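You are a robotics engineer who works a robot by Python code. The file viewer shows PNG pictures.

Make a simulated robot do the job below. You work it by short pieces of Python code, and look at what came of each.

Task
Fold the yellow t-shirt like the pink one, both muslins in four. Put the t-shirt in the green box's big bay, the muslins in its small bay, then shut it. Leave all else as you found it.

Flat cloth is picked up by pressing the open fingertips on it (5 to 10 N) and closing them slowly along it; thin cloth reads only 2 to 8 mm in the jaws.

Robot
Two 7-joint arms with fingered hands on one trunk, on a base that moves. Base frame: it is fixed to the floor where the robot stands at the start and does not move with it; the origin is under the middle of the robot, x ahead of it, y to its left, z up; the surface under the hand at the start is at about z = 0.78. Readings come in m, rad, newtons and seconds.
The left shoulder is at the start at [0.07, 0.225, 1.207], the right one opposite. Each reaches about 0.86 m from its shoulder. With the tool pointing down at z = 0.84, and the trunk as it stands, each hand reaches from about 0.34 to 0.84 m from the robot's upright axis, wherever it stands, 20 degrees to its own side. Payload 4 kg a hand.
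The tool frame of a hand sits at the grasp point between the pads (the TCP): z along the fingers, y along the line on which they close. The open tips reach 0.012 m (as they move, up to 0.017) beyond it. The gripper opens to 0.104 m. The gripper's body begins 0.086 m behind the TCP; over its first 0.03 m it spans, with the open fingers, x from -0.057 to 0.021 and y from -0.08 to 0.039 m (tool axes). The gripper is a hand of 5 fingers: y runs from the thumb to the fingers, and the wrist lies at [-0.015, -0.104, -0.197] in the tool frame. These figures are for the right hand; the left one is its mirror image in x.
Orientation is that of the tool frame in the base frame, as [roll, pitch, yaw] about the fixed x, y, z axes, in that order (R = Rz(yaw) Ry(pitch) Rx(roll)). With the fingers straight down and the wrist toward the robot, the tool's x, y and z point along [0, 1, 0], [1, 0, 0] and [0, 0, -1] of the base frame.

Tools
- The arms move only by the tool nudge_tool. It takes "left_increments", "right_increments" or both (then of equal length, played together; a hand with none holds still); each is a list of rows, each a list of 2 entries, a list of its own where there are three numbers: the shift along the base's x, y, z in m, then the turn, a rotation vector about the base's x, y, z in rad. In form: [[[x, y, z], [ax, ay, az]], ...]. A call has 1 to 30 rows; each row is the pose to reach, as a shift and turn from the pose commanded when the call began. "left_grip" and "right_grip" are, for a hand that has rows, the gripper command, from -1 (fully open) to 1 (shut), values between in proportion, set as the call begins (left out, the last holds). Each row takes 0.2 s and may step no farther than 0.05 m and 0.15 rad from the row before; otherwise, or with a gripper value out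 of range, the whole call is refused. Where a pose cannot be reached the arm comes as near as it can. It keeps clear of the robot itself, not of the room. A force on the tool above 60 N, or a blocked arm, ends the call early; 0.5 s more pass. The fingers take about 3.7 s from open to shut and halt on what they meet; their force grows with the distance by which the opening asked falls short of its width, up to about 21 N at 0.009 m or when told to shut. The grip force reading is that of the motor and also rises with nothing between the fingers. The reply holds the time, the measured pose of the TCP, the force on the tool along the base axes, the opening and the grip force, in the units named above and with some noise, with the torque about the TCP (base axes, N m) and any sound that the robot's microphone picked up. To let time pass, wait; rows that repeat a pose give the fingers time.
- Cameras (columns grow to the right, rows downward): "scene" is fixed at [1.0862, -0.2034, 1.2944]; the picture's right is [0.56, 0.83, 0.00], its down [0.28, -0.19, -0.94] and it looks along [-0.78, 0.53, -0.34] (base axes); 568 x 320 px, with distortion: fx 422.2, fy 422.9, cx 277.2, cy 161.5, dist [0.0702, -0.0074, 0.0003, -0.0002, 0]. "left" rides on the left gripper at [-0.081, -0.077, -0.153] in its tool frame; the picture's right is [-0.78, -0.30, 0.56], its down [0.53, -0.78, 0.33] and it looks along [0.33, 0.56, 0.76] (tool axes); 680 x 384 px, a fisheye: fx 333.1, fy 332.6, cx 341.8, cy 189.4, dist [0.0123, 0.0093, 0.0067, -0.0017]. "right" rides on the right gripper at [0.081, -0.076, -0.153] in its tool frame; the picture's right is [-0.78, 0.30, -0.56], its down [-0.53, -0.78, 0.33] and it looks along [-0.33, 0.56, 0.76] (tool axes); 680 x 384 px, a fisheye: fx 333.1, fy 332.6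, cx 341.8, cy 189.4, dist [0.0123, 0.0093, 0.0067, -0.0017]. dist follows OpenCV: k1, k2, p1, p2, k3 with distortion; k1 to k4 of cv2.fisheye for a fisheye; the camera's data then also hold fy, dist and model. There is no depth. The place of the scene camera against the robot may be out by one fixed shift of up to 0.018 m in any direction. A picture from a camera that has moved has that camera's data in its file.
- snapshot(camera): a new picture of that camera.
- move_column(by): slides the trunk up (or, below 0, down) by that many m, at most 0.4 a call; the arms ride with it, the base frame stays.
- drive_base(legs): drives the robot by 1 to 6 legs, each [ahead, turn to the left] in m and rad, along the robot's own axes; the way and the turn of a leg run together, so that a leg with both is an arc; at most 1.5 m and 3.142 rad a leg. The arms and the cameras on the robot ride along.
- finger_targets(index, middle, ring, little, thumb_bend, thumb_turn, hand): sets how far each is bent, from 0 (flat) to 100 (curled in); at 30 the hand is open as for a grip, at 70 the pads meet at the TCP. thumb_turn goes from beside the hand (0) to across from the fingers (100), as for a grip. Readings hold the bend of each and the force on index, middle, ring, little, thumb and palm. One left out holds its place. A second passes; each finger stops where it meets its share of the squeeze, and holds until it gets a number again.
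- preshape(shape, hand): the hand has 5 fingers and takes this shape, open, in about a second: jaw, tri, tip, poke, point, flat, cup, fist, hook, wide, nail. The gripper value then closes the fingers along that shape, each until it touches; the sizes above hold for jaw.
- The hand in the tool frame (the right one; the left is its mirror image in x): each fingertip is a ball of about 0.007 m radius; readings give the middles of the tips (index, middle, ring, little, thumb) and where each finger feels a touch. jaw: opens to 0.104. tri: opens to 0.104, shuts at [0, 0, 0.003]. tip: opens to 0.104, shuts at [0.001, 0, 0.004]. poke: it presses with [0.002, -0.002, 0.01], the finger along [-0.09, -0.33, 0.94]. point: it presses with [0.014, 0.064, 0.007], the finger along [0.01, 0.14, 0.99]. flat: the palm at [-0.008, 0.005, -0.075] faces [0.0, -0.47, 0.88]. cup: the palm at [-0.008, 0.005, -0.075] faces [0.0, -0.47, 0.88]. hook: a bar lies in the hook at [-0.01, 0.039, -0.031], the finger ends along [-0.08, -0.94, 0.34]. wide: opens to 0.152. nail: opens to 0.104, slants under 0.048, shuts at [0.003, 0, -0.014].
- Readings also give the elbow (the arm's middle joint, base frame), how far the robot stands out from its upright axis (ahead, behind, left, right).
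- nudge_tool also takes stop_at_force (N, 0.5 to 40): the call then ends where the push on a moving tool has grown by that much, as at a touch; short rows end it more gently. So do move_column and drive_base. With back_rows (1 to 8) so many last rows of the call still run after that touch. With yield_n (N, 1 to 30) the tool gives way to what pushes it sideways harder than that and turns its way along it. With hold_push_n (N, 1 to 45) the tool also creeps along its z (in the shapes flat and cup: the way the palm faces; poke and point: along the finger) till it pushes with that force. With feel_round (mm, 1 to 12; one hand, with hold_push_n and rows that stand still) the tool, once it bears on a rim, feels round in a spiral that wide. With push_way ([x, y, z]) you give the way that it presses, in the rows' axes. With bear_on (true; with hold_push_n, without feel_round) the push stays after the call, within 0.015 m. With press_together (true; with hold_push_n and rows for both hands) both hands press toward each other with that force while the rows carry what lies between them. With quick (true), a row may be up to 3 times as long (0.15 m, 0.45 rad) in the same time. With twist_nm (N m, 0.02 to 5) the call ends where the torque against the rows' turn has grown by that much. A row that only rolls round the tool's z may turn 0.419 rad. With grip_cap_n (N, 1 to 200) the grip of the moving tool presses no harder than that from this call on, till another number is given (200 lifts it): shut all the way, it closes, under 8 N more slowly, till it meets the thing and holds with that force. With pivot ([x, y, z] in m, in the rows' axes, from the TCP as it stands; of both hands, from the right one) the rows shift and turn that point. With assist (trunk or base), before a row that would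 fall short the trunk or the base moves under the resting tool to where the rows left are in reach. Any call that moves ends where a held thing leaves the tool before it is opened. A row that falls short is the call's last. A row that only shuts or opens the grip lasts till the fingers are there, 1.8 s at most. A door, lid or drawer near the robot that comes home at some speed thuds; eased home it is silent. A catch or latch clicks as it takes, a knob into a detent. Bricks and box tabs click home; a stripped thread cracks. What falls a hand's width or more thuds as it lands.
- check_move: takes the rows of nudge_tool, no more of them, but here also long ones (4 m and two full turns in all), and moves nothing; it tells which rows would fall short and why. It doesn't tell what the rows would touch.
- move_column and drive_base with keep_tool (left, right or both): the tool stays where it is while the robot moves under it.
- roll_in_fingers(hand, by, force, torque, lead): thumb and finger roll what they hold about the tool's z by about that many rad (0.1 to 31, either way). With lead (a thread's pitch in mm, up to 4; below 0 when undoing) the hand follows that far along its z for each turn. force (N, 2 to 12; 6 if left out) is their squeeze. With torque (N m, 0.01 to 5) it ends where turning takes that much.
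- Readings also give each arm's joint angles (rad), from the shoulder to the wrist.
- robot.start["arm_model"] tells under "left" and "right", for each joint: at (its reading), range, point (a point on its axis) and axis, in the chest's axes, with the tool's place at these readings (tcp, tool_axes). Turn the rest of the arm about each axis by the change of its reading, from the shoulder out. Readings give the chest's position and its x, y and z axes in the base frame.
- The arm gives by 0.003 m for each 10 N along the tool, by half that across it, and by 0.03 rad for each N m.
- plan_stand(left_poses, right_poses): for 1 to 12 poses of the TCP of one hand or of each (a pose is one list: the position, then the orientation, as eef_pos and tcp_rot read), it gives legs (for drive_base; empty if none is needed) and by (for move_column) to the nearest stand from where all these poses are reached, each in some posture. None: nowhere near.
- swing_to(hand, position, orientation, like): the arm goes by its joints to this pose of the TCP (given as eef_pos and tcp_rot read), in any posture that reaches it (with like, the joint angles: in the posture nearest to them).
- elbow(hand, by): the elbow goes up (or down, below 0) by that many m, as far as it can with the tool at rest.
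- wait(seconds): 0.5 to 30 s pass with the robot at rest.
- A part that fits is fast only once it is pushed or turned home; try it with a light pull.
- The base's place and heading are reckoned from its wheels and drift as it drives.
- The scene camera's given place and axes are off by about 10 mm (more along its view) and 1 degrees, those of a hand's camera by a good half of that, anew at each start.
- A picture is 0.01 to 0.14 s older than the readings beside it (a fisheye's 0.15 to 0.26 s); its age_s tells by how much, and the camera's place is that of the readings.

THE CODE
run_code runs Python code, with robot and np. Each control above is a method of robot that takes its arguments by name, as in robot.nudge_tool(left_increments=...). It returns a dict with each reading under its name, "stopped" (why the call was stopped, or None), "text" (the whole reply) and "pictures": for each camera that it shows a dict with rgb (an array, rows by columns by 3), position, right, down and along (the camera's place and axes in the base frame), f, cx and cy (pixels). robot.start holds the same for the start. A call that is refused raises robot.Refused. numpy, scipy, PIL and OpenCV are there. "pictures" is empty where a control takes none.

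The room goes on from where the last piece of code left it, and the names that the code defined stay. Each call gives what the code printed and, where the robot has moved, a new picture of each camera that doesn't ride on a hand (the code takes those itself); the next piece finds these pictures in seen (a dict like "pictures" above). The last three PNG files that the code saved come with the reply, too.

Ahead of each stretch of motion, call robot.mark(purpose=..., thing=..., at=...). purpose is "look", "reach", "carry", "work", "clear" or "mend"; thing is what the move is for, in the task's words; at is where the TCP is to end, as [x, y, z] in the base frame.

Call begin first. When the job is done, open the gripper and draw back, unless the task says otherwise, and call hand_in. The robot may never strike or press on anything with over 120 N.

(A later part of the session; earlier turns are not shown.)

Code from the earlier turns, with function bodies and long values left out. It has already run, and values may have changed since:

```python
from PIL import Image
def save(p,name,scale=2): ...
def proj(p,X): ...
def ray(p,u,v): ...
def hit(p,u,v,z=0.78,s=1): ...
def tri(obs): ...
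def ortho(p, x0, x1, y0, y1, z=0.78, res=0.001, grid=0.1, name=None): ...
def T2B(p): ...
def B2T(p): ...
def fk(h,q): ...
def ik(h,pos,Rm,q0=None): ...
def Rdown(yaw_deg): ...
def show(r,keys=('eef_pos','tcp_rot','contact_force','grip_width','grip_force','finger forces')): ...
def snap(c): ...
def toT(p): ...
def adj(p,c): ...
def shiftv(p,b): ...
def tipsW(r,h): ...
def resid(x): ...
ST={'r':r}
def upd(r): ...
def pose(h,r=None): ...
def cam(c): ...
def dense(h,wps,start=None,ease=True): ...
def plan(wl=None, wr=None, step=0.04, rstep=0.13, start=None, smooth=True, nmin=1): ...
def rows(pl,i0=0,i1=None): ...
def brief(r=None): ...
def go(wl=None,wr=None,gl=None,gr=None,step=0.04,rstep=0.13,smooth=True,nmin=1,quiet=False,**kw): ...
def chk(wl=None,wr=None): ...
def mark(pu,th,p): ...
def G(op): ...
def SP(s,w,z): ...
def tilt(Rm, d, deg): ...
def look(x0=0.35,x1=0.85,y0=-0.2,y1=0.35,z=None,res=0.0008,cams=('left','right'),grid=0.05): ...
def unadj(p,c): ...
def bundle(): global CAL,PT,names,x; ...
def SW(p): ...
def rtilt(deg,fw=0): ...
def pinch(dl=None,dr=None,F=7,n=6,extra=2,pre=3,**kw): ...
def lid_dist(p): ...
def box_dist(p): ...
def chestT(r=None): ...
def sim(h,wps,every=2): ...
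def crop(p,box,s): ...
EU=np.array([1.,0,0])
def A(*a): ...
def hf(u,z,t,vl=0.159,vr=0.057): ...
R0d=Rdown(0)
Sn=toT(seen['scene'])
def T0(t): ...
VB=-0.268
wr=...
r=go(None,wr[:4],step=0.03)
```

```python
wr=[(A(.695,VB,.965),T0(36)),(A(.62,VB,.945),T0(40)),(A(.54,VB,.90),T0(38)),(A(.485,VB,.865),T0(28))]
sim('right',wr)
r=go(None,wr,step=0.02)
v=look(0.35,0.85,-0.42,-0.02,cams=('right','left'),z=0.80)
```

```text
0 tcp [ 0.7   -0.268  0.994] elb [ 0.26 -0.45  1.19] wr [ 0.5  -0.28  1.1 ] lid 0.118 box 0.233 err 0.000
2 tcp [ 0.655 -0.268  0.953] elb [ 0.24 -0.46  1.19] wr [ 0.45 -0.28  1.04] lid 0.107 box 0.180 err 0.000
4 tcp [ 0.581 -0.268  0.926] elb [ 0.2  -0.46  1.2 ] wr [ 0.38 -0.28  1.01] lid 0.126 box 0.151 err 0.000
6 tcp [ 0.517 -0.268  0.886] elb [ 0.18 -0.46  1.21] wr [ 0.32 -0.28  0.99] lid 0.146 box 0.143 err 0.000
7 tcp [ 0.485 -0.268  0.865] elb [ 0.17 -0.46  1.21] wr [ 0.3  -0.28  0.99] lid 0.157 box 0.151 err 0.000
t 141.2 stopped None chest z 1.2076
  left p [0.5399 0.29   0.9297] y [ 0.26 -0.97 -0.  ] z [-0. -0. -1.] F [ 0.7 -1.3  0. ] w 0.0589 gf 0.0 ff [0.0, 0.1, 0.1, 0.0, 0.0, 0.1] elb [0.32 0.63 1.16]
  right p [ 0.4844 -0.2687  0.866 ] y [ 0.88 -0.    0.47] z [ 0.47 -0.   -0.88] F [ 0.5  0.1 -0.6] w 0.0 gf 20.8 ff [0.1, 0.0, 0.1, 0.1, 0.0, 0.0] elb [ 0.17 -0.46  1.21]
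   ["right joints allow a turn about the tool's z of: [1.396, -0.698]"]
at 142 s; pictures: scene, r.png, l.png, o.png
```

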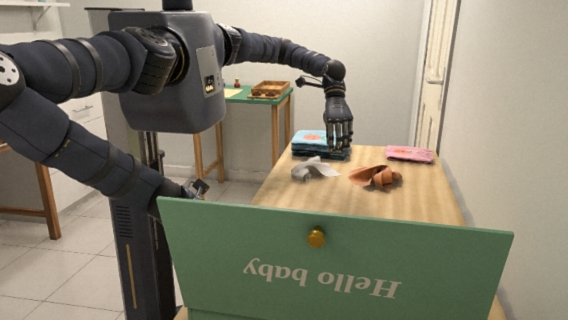

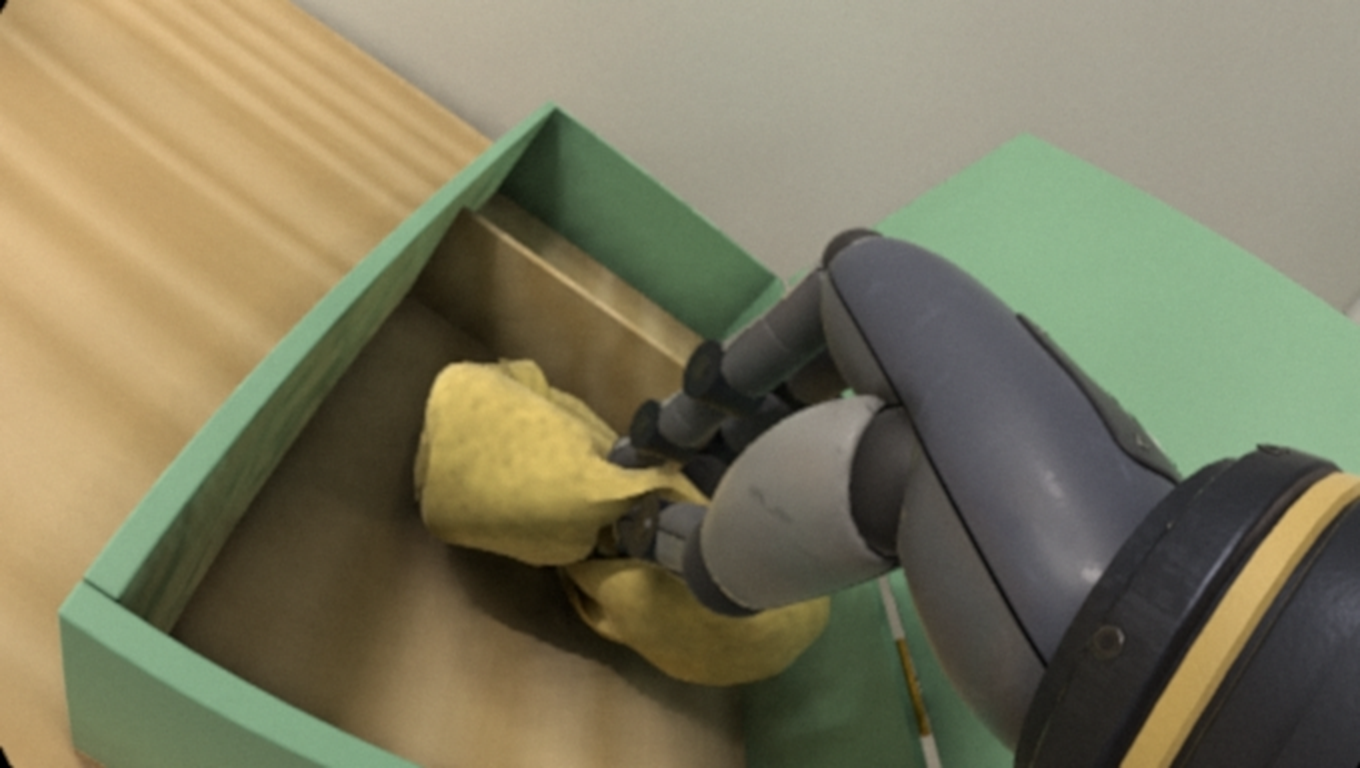

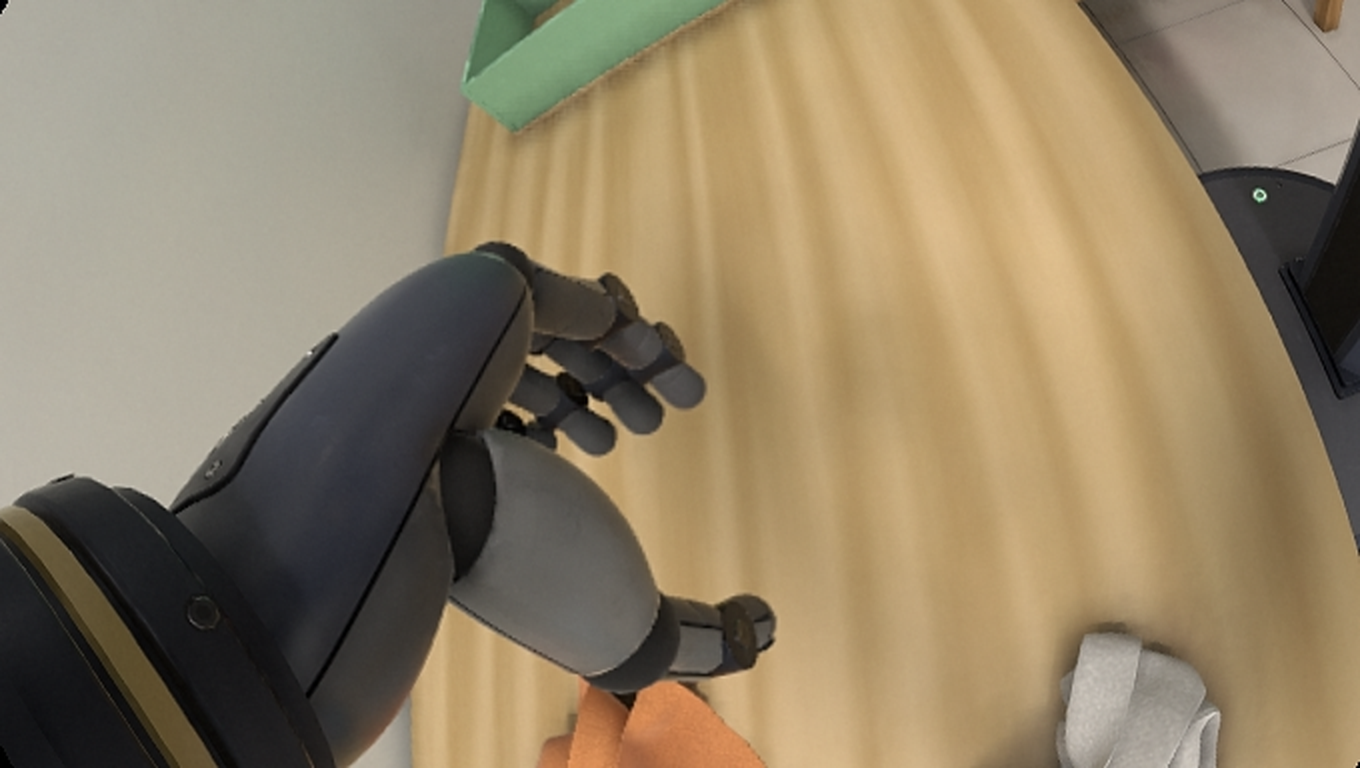

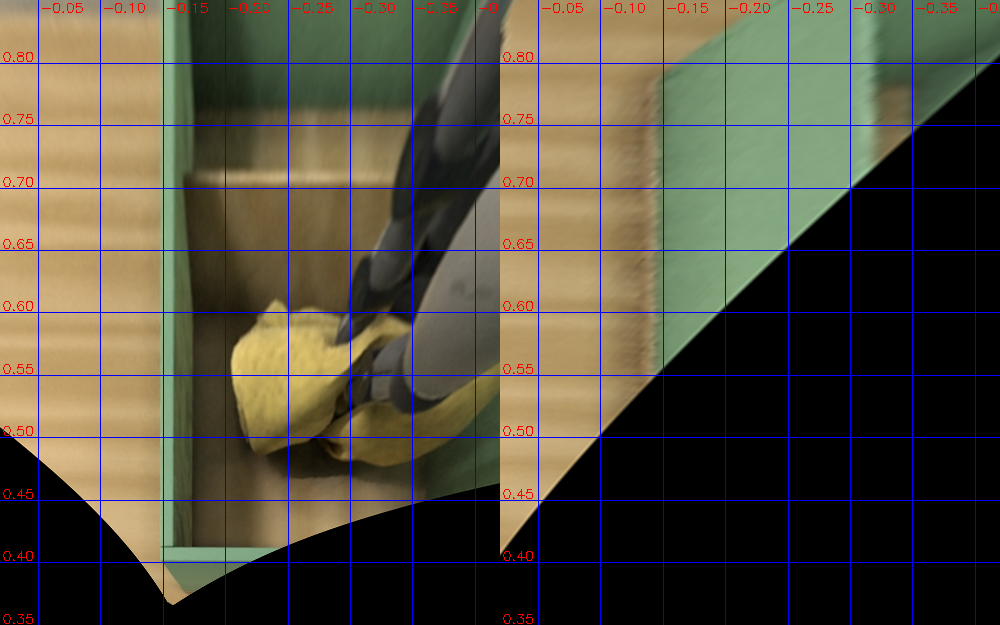

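```python
r=go(None,[(A(.462,VB,.848),T0(20)),(A(.446,VB,.828),T0(12))],step=0.012,stop_at_force=8)
v=look(0.35,0.85,-0.42,-0.02,cams=('right',),z=0.80)
Image.fromarray(crop(v['right'],(0,50,460,384),2)).save('c.png')
mark('clear','yellow t-shirt',[0.48,-0.25,0.97])
r=go(None,[(A(.452,VB,.834),T0(10))],gr=G(0.026),nmin=5,quiet=True)
r=go(None,[(A(.45,VB,.87),T0(8)),(A(.49,-.262,.97),Rdown(15))],step=0.03)
v=look(0.35,0.85,-0.42,-0.02,cams=('right',),z=0.80)
```

```text
t 144.6 stopped None chest z 1.2076
  left p [0.5401 0.2901 0.9296] y [ 0.26 -0.97 -0.  ] z [-0.  0. -1.] F [ 0.9 -1.4 -0.1] w 0.0589 gf 0.1 ff [0.1, 0.0, 0.0, 0.0, 0.0, 0.0] elb [0.32 0.63 1.16]
  right p [ 0.4467 -0.2676  0.8281] y [0.98 0.   0.21] z [ 0.21  0.   -0.98] F [ 0.9 -0.7  1.2] w 0.0 gf 21.3 ff [0.1, 0.0, 0.0, 0.0, 0.1, 0.0] elb [ 0.17 -0.46  1.22]
   ["right joints allow a turn about the tool's z of: [1.571, -5.061]"]
t 147.7 stopped stopped in row 4 (right hand): the held thing left the tool; the commanded pose is now the measured one chest z 1.2076
  left p [0.5399 0.2899 0.9297] y [ 0.26 -0.97 -0.  ] z [-0.  0. -1.] F [ 0.4 -2.1  0. ] w 0.0589 gf 0.1 ff [0.0, 0.0, 0.1, 0.0, 0.0, 0.1] elb [0.32 0.63 1.16]
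  right p [ 0.4662 -0.2666  0.9319] y [0.99 0.15 0.05] z [ 0.05  0.   -1.  ] F [-1.  -1.   0.3] w 0.0253 gf 0.1 ff [0.1, 0.0, 0.0, 0.0, 0.0, 0.0] elb [ 0.14 -0.44  1.29]
   ["right joints allow a turn about the tool's z of: [0.0, -4.712]", 'stopped in row 4 (right hand): the held thing left the tool; the commanded pose is now the measured one']
at 148 s; pictures: scene, c.png, r.png, o.png
```

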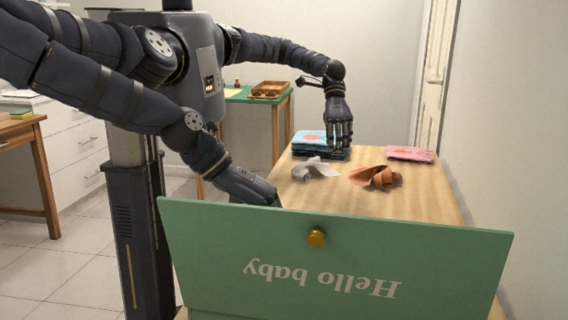

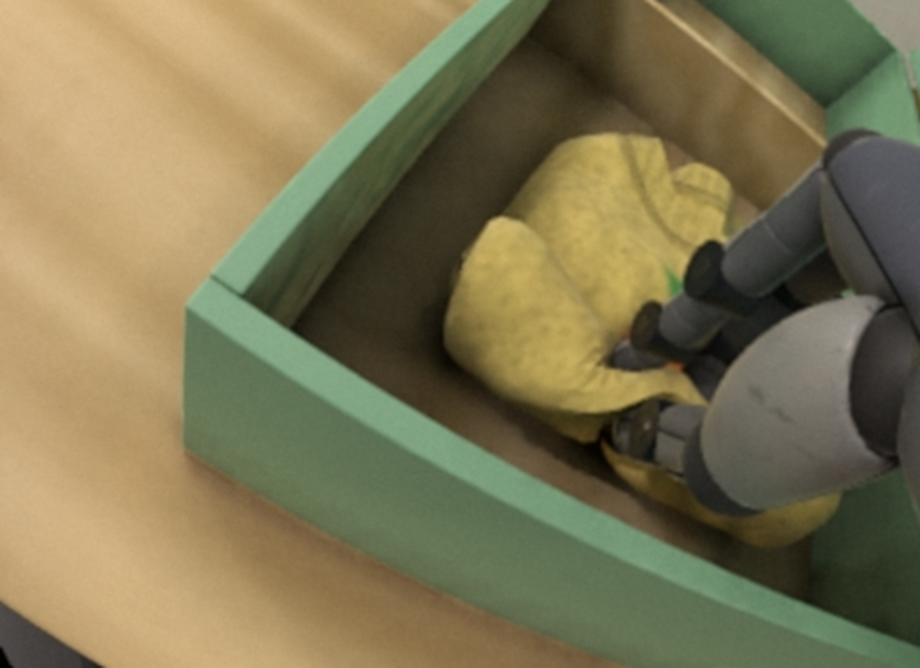

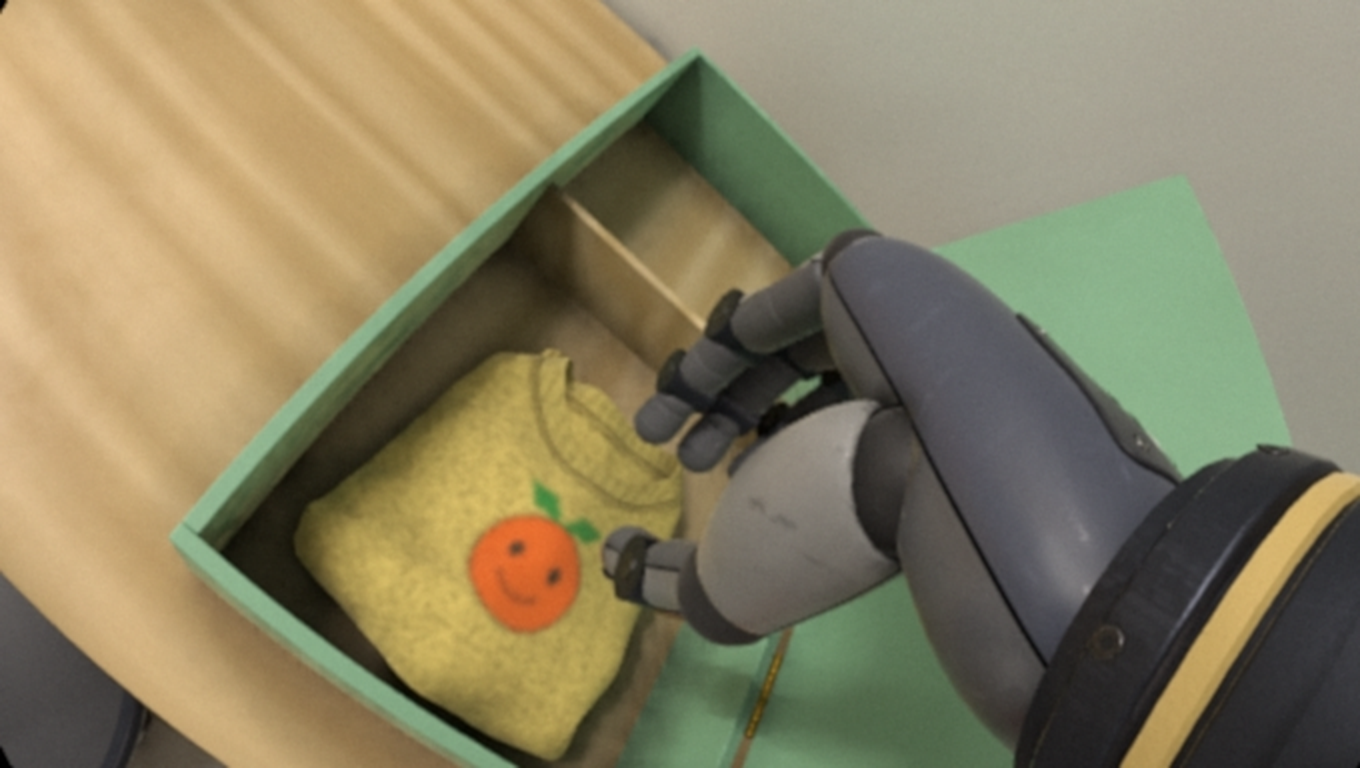

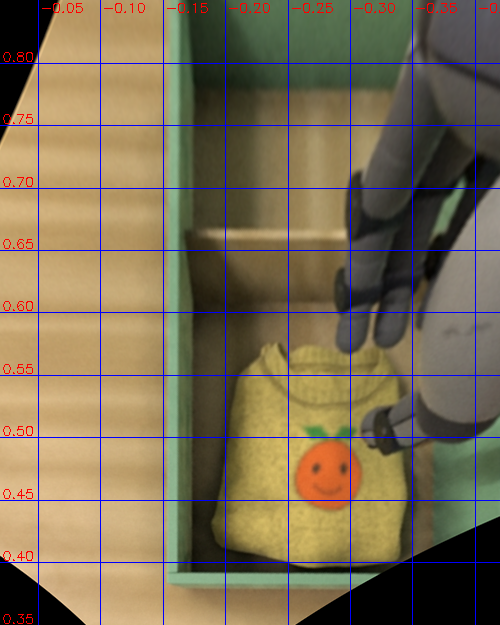

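```python
wr=[(A(.50,-.20,1.0),Rdown(15)),(A(.54,0.0,.99),Rdown(45)),(A(.58,.20,.93),Rdown(70))]
wl=[(A(.55,.33,.95),Rdown(-70)),(A(.57,.45,.97),Rdown(-60)),(A(.59,.56,.96),Rdown(-50))]
c=chk(wl,wr); sim('right',wr,3)
mark('reach','orange muslin',[0.64,0.44,0.80])
if 'every row' in c['text']:
    r=go(wl,wr,gl=G(0.036),gr=G(0.036),step=0.04)
    v=look(0.35,0.82,0.25,0.62,res=0.0005,z=0.79,grid=0.05)
```

```text
right hand would fall short: row 1, 2 (row 1: joint 4 at its end (1 is at the shoulder); short by 0.076 m and 0.07 rad; another posture of the arm reaches the last pose; with assist the robot looks for a place from which the rows are in reach)
left fingertips at the last pose, as now bent (base frame): [[0.088, 0.802, 0.956], [0.09, 0.818, 0.956], [0.092, 0.835, 0.96], [0.096, 0.849, 0.972], [0.015, 0.817, 0.957]]
right fingertips at the last pose, as now bent (base frame): [[0.276, 0.557, 0.926], [0.292, 0.564, 0.926], [0.307, 0.571, 0.93], [0.32, 0.579, 0.942], [0.298, 0.522, 0.927]]
0 tcp [ 0.466 -0.267  0.932] elb [ 0.14 -0.44  1.3 ] wr [ 0.36 -0.3   1.12] lid 0.162 box 0.262 err 0.004
3 tcp [ 0.505 -0.185  1.   ] elb [ 0.23 -0.43  1.34] wr [ 0.43 -0.24  1.2 ] lid 0.240 box 0.338 err 0.009
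6 tcp [ 0.528 -0.067  0.995] elb [ 0.35 -0.36  1.39] wr [ 0.45 -0.14  1.19] lid 0.307 box 0.331 err 0.001
9 tcp [0.55  0.051 0.982] elb [ 0.45 -0.31  1.33] wr [ 0.5  -0.04  1.18] lid 0.304 box 0.340 err 0.000
12 tcp [0.573 0.163 0.946] elb [ 0.45 -0.31  1.32] wr [ 0.52 -0.05  1.17] lid 0.299 box 0.324 err 0.091
13 tcp [0.58 0.2  0.93] elb [ 0.45 -0.31  1.32] wr [ 0.52 -0.05  1.16] lid 0.299 box 0.322 err 0.128
at 148 s; pictures: scene
```

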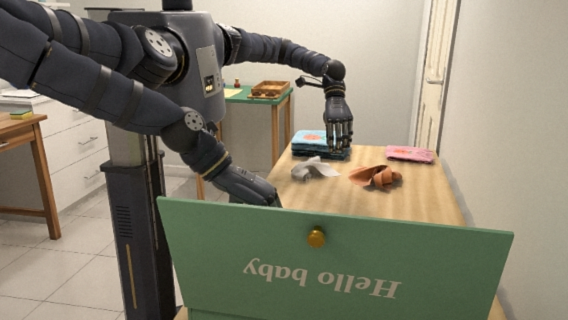

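```python
wr=[(A(.54,-.23,.96),Rdown(10)),(A(.60,-.08,.96),Rdown(30)),(A(.60,.18,.92),Rdown(60))]
c=chk(wl,wr); sim('right',wr,3)
if 'every row' in c['text']:
    r=go(wl,wr,gl=G(0.036),gr=G(0.036),step=0.04)
    print(r['right_joint angles'])
    v=look(0.35,0.82,0.25,0.62,res=0.0005,z=0.79,grid=0.05)
```

```text
every row is in reach
left fingertips at the last pose, as now bent (base frame): [[0.088, 0.802, 0.956], [0.09, 0.818, 0.956], [0.092, 0.835, 0.96], [0.096, 0.849, 0.972], [0.015, 0.817, 0.957]]
right fingertips at the last pose, as now bent (base frame): [[0.307, 0.558, 0.916], [0.324, 0.562, 0.916], [0.34, 0.567, 0.92], [0.355, 0.572, 0.932], [0.322, 0.519, 0.917]]
0 tcp [ 0.466 -0.267  0.932] elb [ 0.14 -0.44  1.3 ] wr [ 0.36 -0.3   1.12] lid 0.162 box 0.262 err 0.004
3 tcp [ 0.557 -0.209  0.96 ] elb [ 0.23 -0.46  1.19] wr [ 0.46 -0.25  1.16] lid 0.154 box 0.295 err 0.000
6 tcp [ 0.599 -0.092  0.96 ] elb [ 0.34 -0.41  1.11] wr [ 0.51 -0.16  1.16] lid 0.074 box 0.250 err 0.000
9 tcp [0.6   0.022 0.952] elb [ 0.42 -0.34  1.07] wr [ 0.53 -0.06  1.15] lid 0.112 box 0.211 err 0.000
12 tcp [0.6   0.14  0.929] elb [ 0.47 -0.24  1.05] wr [0.55 0.05 1.13] lid 0.192 box 0.191 err 0.000
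13 tcp [0.6  0.18 0.92] elb [ 0.48 -0.21  1.05] wr [0.56 0.08 1.12] lid 0.224 box 0.187 err 0.000
t 150.9 stopped None chest z 1.2078
  left p [0.5898 0.5601 0.96  ] y [ 0.64 -0.77  0.  ] z [-0. -0. -1.] F [-0.6 -2.2  1.1] w 0.0358 gf 0.1 ff [0.1, 0.1, 0.1, 0.1, 0.0, 0.0] elb [0.23 0.65 1.2 ]
  right p [0.5998 0.1803 0.9202] y [0.5  0.87 0.  ] z [ 0.  0. -1.] F [-1.2  0.3 -0.6] w 0.0346 gf 0.0 ff [0.1, 0.0, 0.0, 0.0, 0.0, 0.1] elb [ 0.48 -0.21  1.04]
   ["left joints allow a turn about the tool's z of: [2.269, -3.491]", "right joints allow a turn about the tool's z of: [2.618, -3.142]"]
[1.004, 0.297, -1.206, 1.815, 0.878, -1.23, 0.309]
at 151 s; pictures: scene, l.png, r.png, o.png
```

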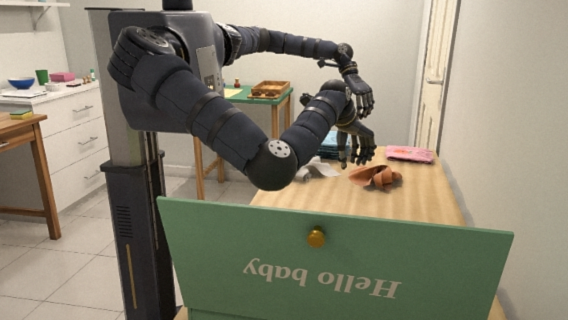

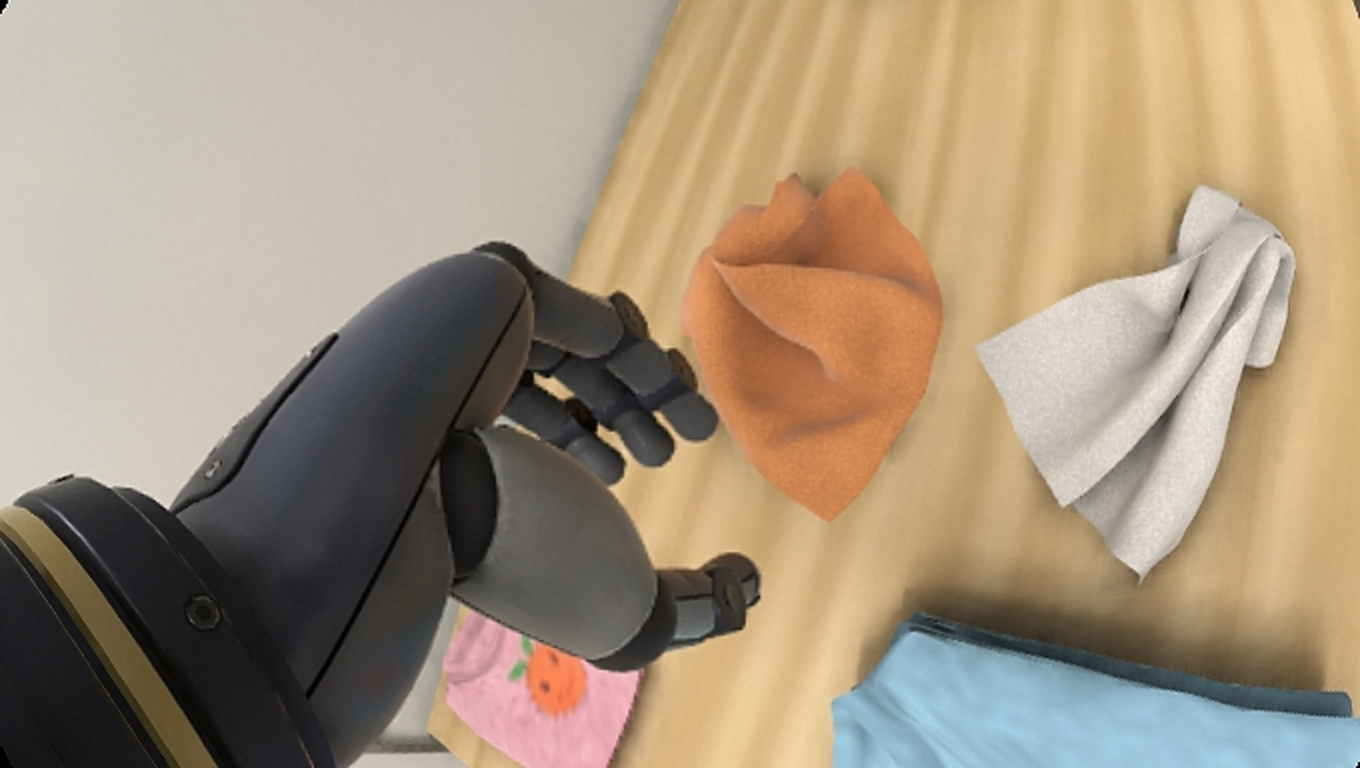

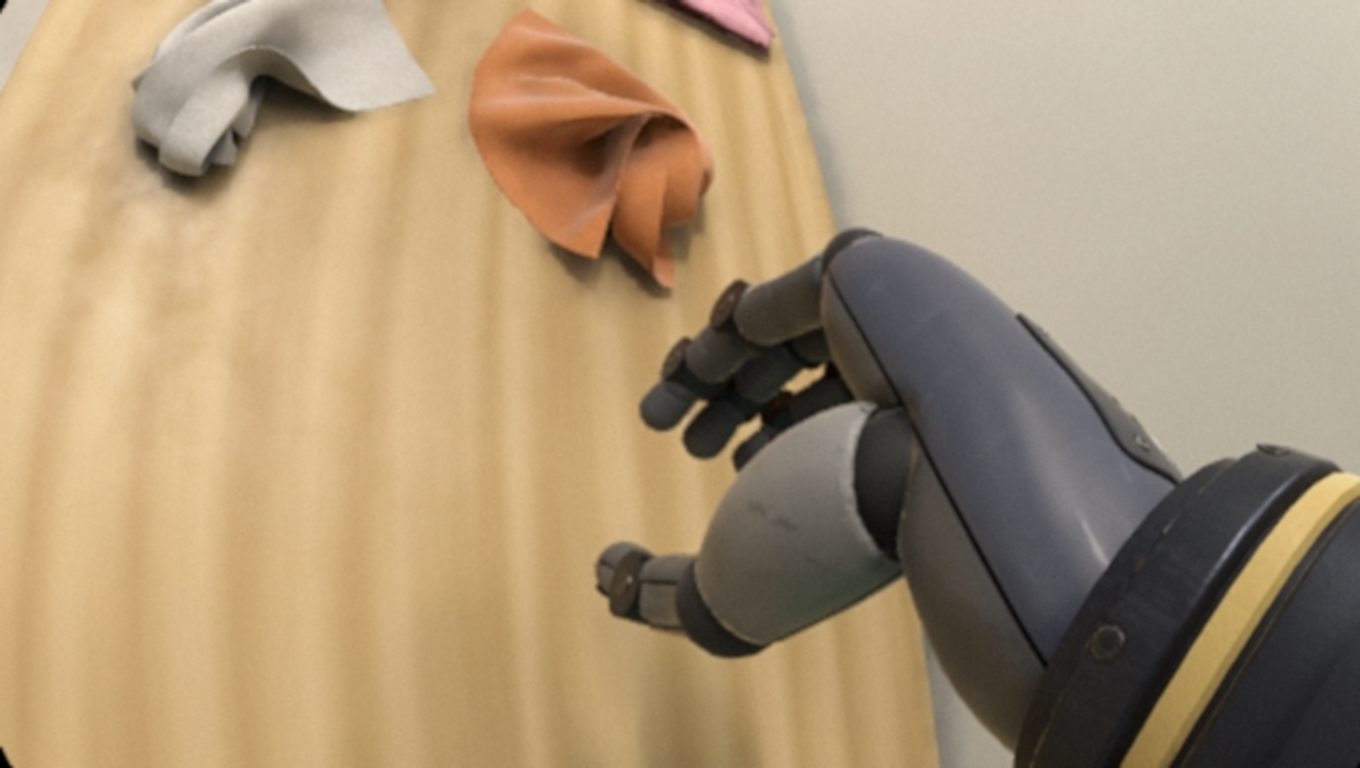

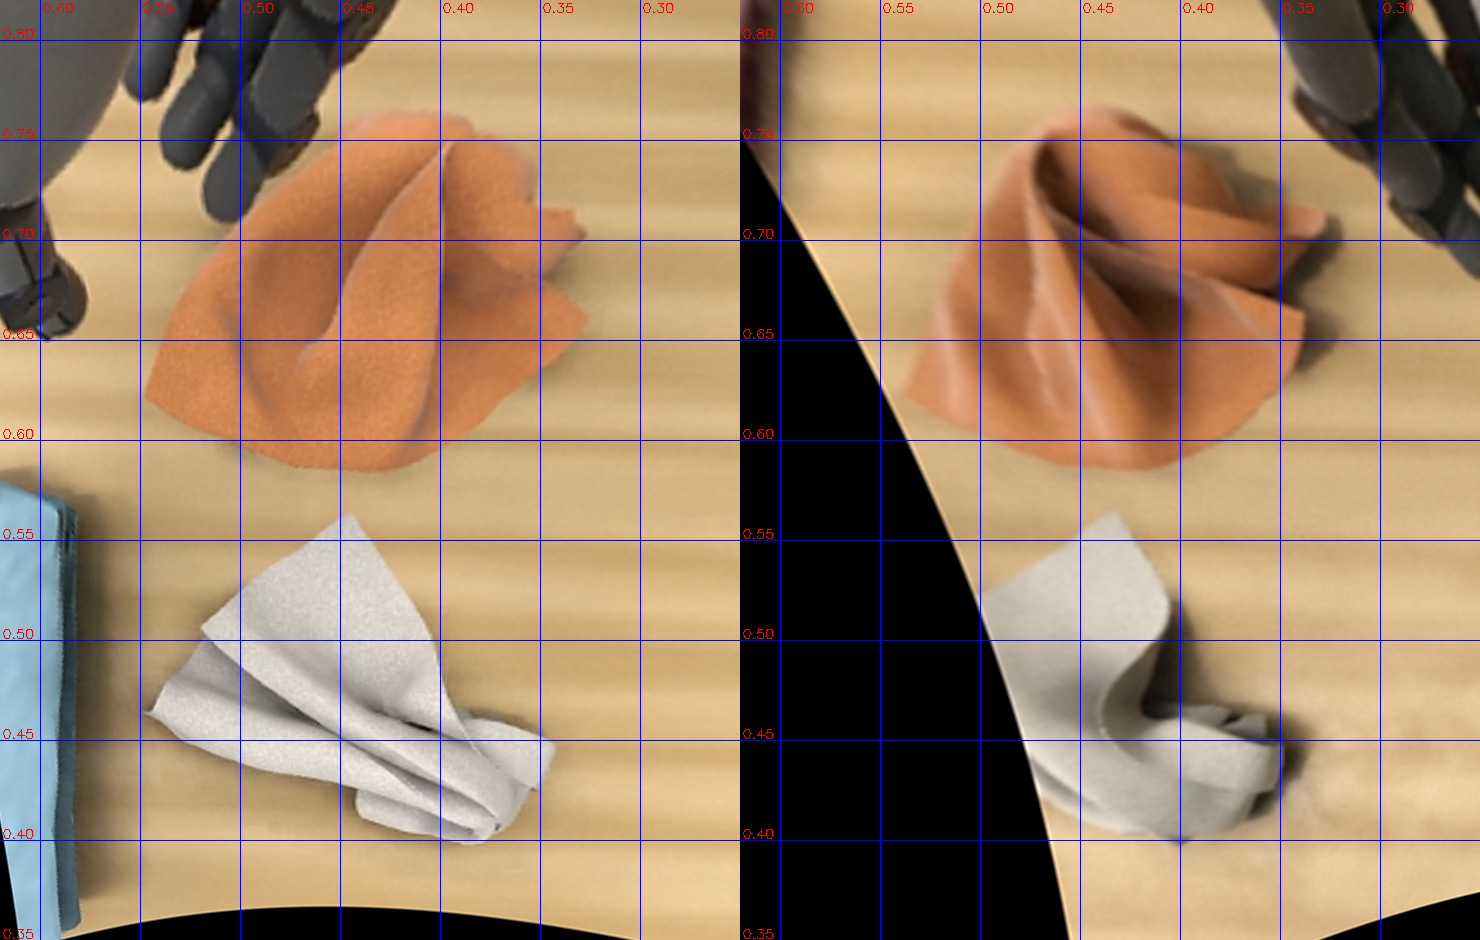

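```python
def clear(h,wps,lim=0.09,verbose=False):
    pl=plan(wps if h=='left' else None,wps if h=='right' else None)[h]; c,Rc=chestT(); q=np.array(ST['r'][h+'_joint angles']); m=[9,9]
    for i in range(len(pl[0])):
        q,e,er=ik(h,Rc.T@(pl[0][i]-c),Rc.T@pl[1][i].as_matrix(),q)
        pts=fk(h,q)[2]@Rc.T+c; sh,el,wr_=pts[1],pts[3],pts[5]
        seg=[sh+(el-sh)*t for t in np.linspace(0,1,8)]+[el+(wr_-el)*t for t in np.linspace(0,1,8)]
        m=[min(m[0],min(map(lid_dist,seg))),min(m[1],min(map(box_dist,seg)))]
    print('clearance lid %.3f box %.3f'%tuple(m),'elbow end',el.round(2)); return min(m)>lim
def ok(wl=None,wr=None,lim=0.09):
    kw={}
    for h,w in (('left',wl),('right',wr)):
        if w:
            ps,Rs=dense(h,w)
            kw[h+'_increments']=[[T2B(ps[i]-ps[0]).tolist(),T2B((Rs[i]*Rs[0].inv()).as_rotvec()).tolist()] for i in range(1,len(ps))]
    t=robot.check_move(**kw)['text']; good='every row' in t
    print('reach ok' if good else '\n'.join(l for l in t.split('\n') if 'fingertips' not in l))
    return good and (clear('right',wr,lim) if wr else True)
print('A',tri([(v['left'],829,521,2),(v['right'],529,10,2)]),'B',tri([(v['left'],853,167,2),(v['right'],598,259,2)]),'C',tri([(v['left'],796,172,2),(v['right'],673,289,2)]))
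RLa,RRb=Rdown(-24),Rdown(58)
pA,pB=A(.644,.515,0),A(.652,.378,0)
wl=[(A(.625,.535,.89),Rdown(-32)),(pA+[0,0,.845],RLa)]; wr=[(A(.63,.31,.89),RRb),(pB+[0,0,.845],RRb)]
if ok(wl+[(pA+[0,0,.79],RLa)],wr+[(pB+[0,0,.79],RRb)]):
    r=go(wl,wr,gl=G(0.034),gr=G(0.034),step=0.035)
    v=look(0.55,0.80,0.29,0.59,res=0.0004,z=0.785,grid=0.02)
```

```text
A (array([0.6271, 0.547 , 0.7818]), [0.0009894729842991673, 0.0009894729842989706]) B (array([0.6571, 0.3316, 0.798 ]), [0.002215646869664001, 0.0022156468696640395]) C (array([0.7073, 0.3248, 0.7906]), [0.005265010532707908, 0.0052650105327077664])
right hand would fall short: row 3 (row 3: the arm would meet the robot's body; short by 0.055 m and 0.0 rad; the last pose is in reach with the trunk moved by -0.1 m; with assist the robot looks for a place from which the rows are in reach)
at 151 s; pictures: scene
```

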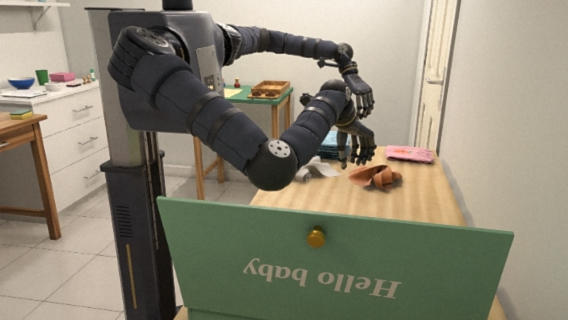

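```python
r=upd(robot.drive_base(legs=[[0,0.384]],keep_tool='left')); brief(); print(r['robot x, y, heading'])
wl=[(A(.625,.535,.89),Rdown(-32)),(pA+[0,0,.845],RLa)]; wr=[(A(.62,.36,.89),Rdown(65)),(pB+[0,0,.845],RRb)]
if ok(wl+[(pA+[0,0,.79],RLa)],wr+[(pB+[0,0,.79],RRb)]):
    r=go(wl,wr,gl=G(0.034),gr=G(0.034),step=0.035)
    v=look(0.55,0.80,0.29,0.59,res=0.0004,z=0.785,grid=0.02)
```

```text
t 154.9 stopped None chest z 1.2071
  left p [0.5917 0.5592 0.96  ] y [ 0.64 -0.77  0.  ] z [-0. -0. -1.] F [-0.1  0.1 -0.2] w 0.0358 gf 0.0 ff [0.1, 0.0, 0.1, 0.0, 0.1, 0.1] elb [0.23 0.64 1.16]
  right p [0.5348 0.3485 0.92  ] y [0.14 0.99 0.  ] z [ 0.  0. -1.] F [-0.8  0.3  0.4] w 0.0346 gf 0.0 ff [0.0, 0.0, 0.0, 0.0, 0.1, 0.0] elb [ 0.56 -0.06  1.04]
[0.0319, 0.1572, 1.134]
reach ok
clearance lid 0.364 box 0.203 elbow end [ 0.53 -0.02  1.01]
t 156.5 stopped None chest z 1.2074
  left p [0.6439 0.5146 0.8453] y [ 0.91 -0.41  0.01] z [ 0.01 -0.   -1.  ] F [ 1.4 -1.9  2.1] w 0.0339 gf 0.0 ff [0.1, 0.0, 0.0, 0.0, 0.1, 0.0] elb [0.26 0.61 1.12]
  right p [0.6515 0.3773 0.8444] y [ 0.53  0.85 -0.  ] z [-0. -0. -1.] F [ 0.4 -1.9  0.3] w 0.0342 gf 0.0 ff [0.0, 0.0, 0.0, 0.0, 0.0, 0.0] elb [ 0.55 -0.02  1.02]
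   ["left joints allow a turn about the tool's z of: [1.047, -2.967]", "right joints allow a turn about the tool's z of: [1.396, -1.396]"]
at 156 s; pictures: scene, l.png, r.png, o.png
```

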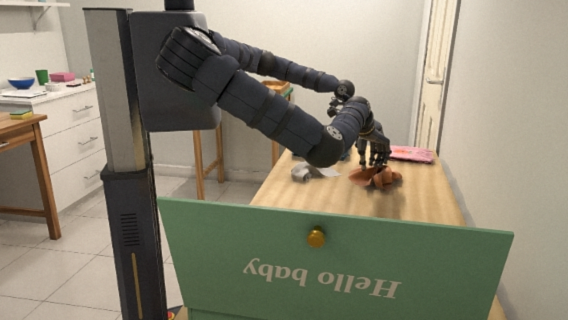

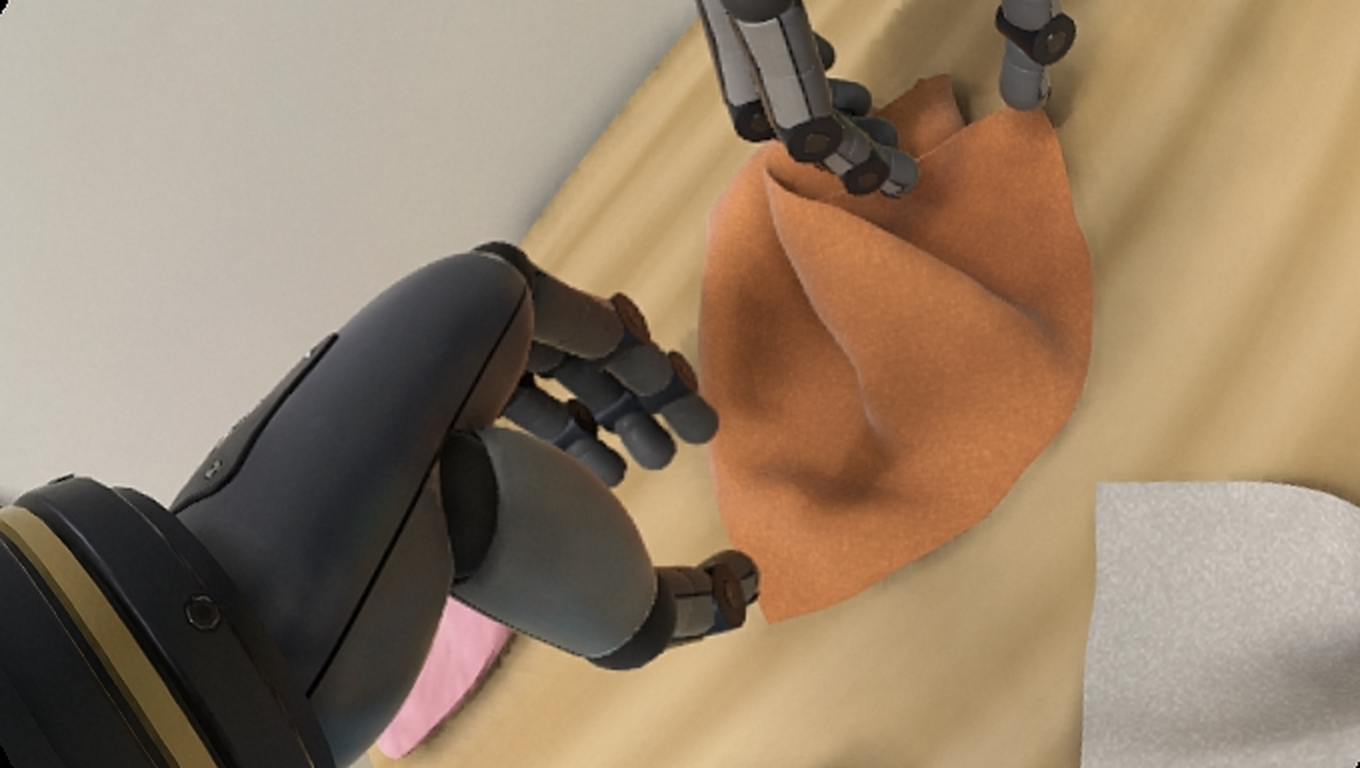

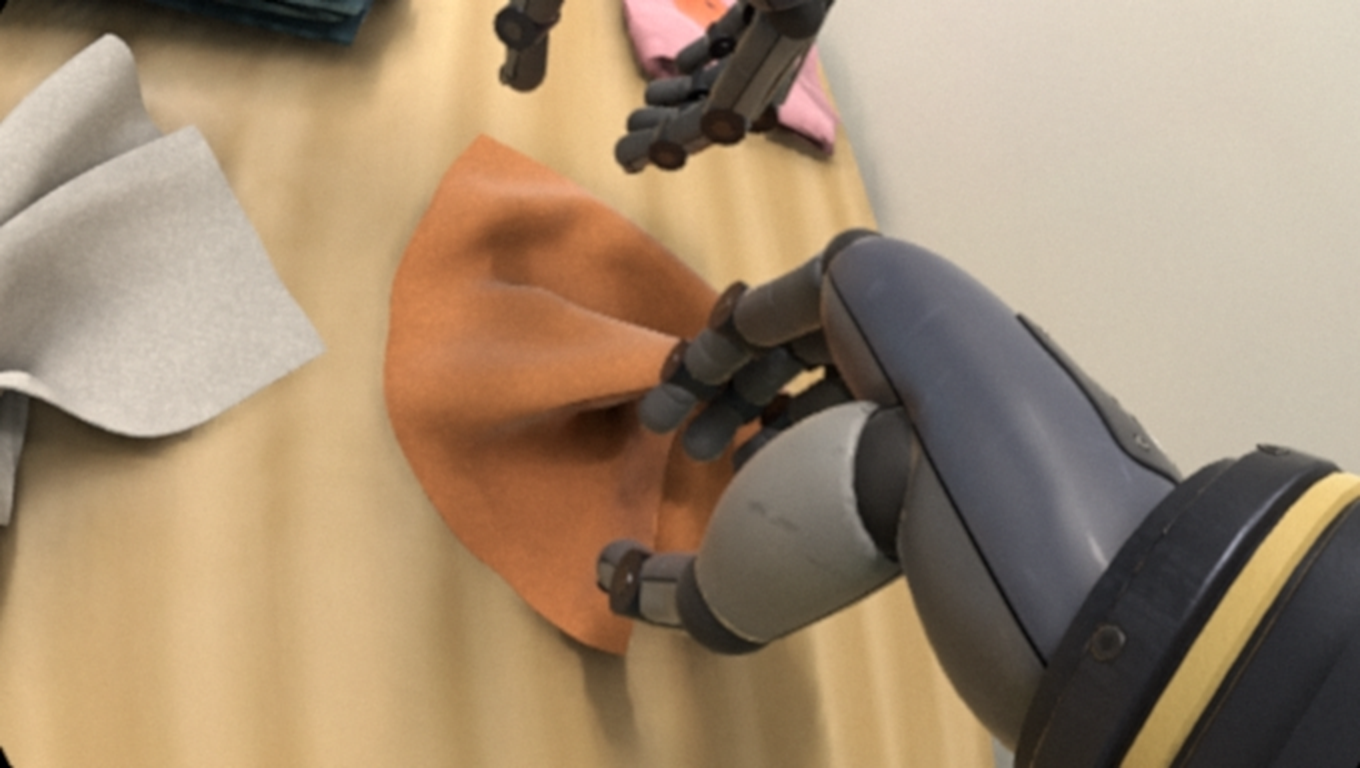

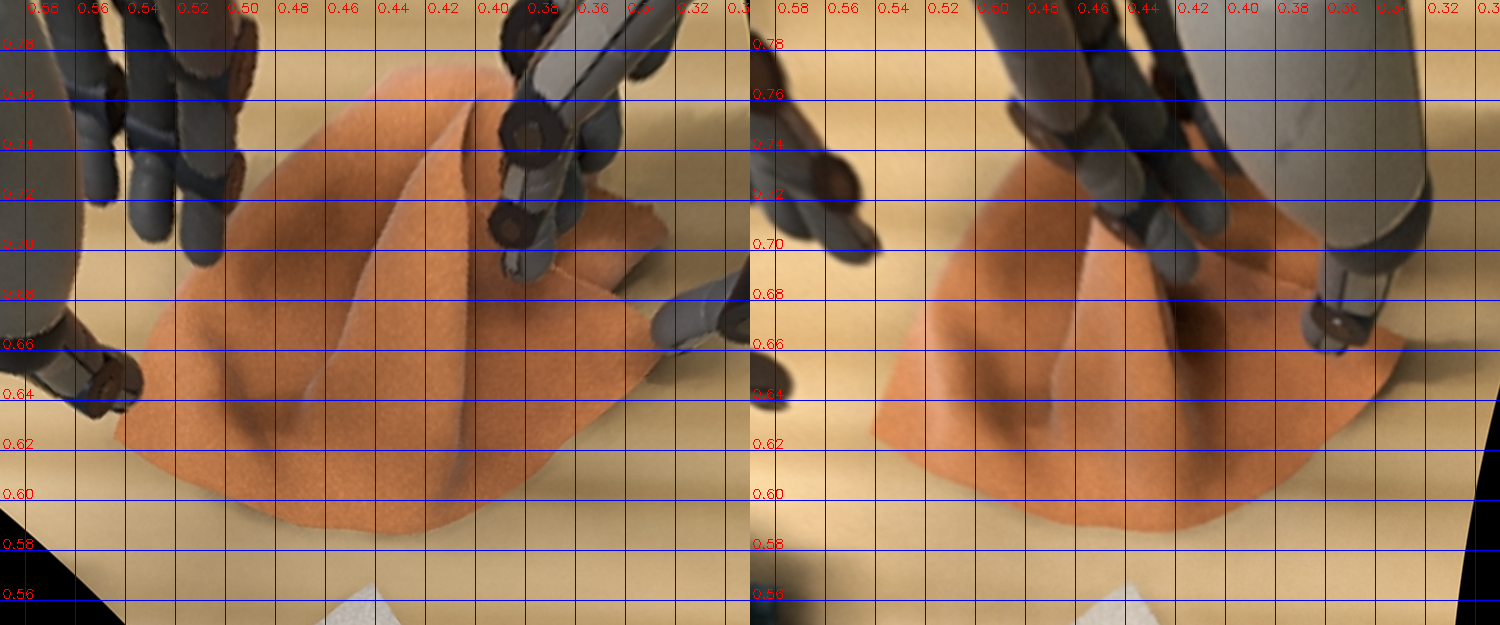

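```python
RRb=Rdown(65); pA,pB=A(.646,.517,0),A(.651,.376,0)
r=go([(pA+[0,0,.812],RLa),(pA+[0,0,.796],RLa)],[(pB+[0,0,.812],RRb),(pB+[0,0,.796],RRb)],step=0.018,quiet=True)
mark('work','orange muslin, shake out',[0.60,0.18,1.06])
r=pinch(A(0,0,0),A(0,0,0),pre=4,n=6,F=7)
print(r['left_fingertips'],r['right_fingertips'])
r=go([(pA+[0,0.005,.84],RLa)],[(pB+[0,-0.015,.84],Rdown(50))],step=0.012)
v=look(0.55,0.80,0.29,0.59,res=0.0004,z=0.785,grid=0.02)
```

```text
t 162.6 stopped None chest z 1.2074
  left p [0.6458 0.5165 0.7924] y [ 0.91 -0.41 -0.01] z [-0.  0. -1.] F [-0.9  0.5  7.7] w 0.0 gf 20.9 ff [0.1, 0.0, 0.0, 0.1, 0.1, 0.1] elb [0.27 0.6  1.09]
  right p [0.6502 0.3773 0.7931] y [0.42 0.91 0.01] z [ 0.    0.01 -1.  ] F [-0.1 -0.9  6.6] w 0.0 gf 20.5 ff [0.1, 0.0, 0.0, 0.0, 0.1, 0.0] elb [ 0.54 -0.02  1.01]
   ["left joints allow a turn about the tool's z of: [0.873, 0.0]", "right joints allow a turn about the tool's z of: [1.396, -1.047]"]
[[-0.0064, 0.004, 0.0042], [0.01, 0.0024, 0.0039], [0.0279, -0.0002, 0.0009], [0.0415, 0.0006, -0.0133], [0.001, -0.0075, 0.0037]] [[0.0068, 0.0001, 0.003], [-0.0111, 0.0031, 0.0025], [-0.0277, 0.0001, 0.0002], [-0.0429, 0.0015, -0.0118], [-0.0009, -0.0075, 0.0023]]
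t 164.1 stopped None chest z 1.2073
  left p [0.6461 0.5231 0.8361] y [ 0.91 -0.41 -0.  ] z [-0.01 -0.   -1.  ] F [ 0.7 -0.1  1.2] w 0.0 gf 21.3 ff [0.1, 0.0, 0.1, 0.0, 0.0, 0.1] elb [0.26 0.61 1.11]
  right p [0.6527 0.3601 0.8347] y [ 0.65  0.76 -0.  ] z [-0. -0. -1.] F [-0.1 -0.1 -0.5] w 0.0 gf 21.0 ff [0.0, 0.0, 0.1, 0.1, 0.1, 0.1] elb [ 0.54 -0.03  1.01]
   ["left joints allow a turn about the tool's z of: [1.047, -2.793]", "right joints allow a turn about the tool's z of: [1.396, -1.571]"]
at 164 s; pictures: scene, l.png, r.png, o.png
```

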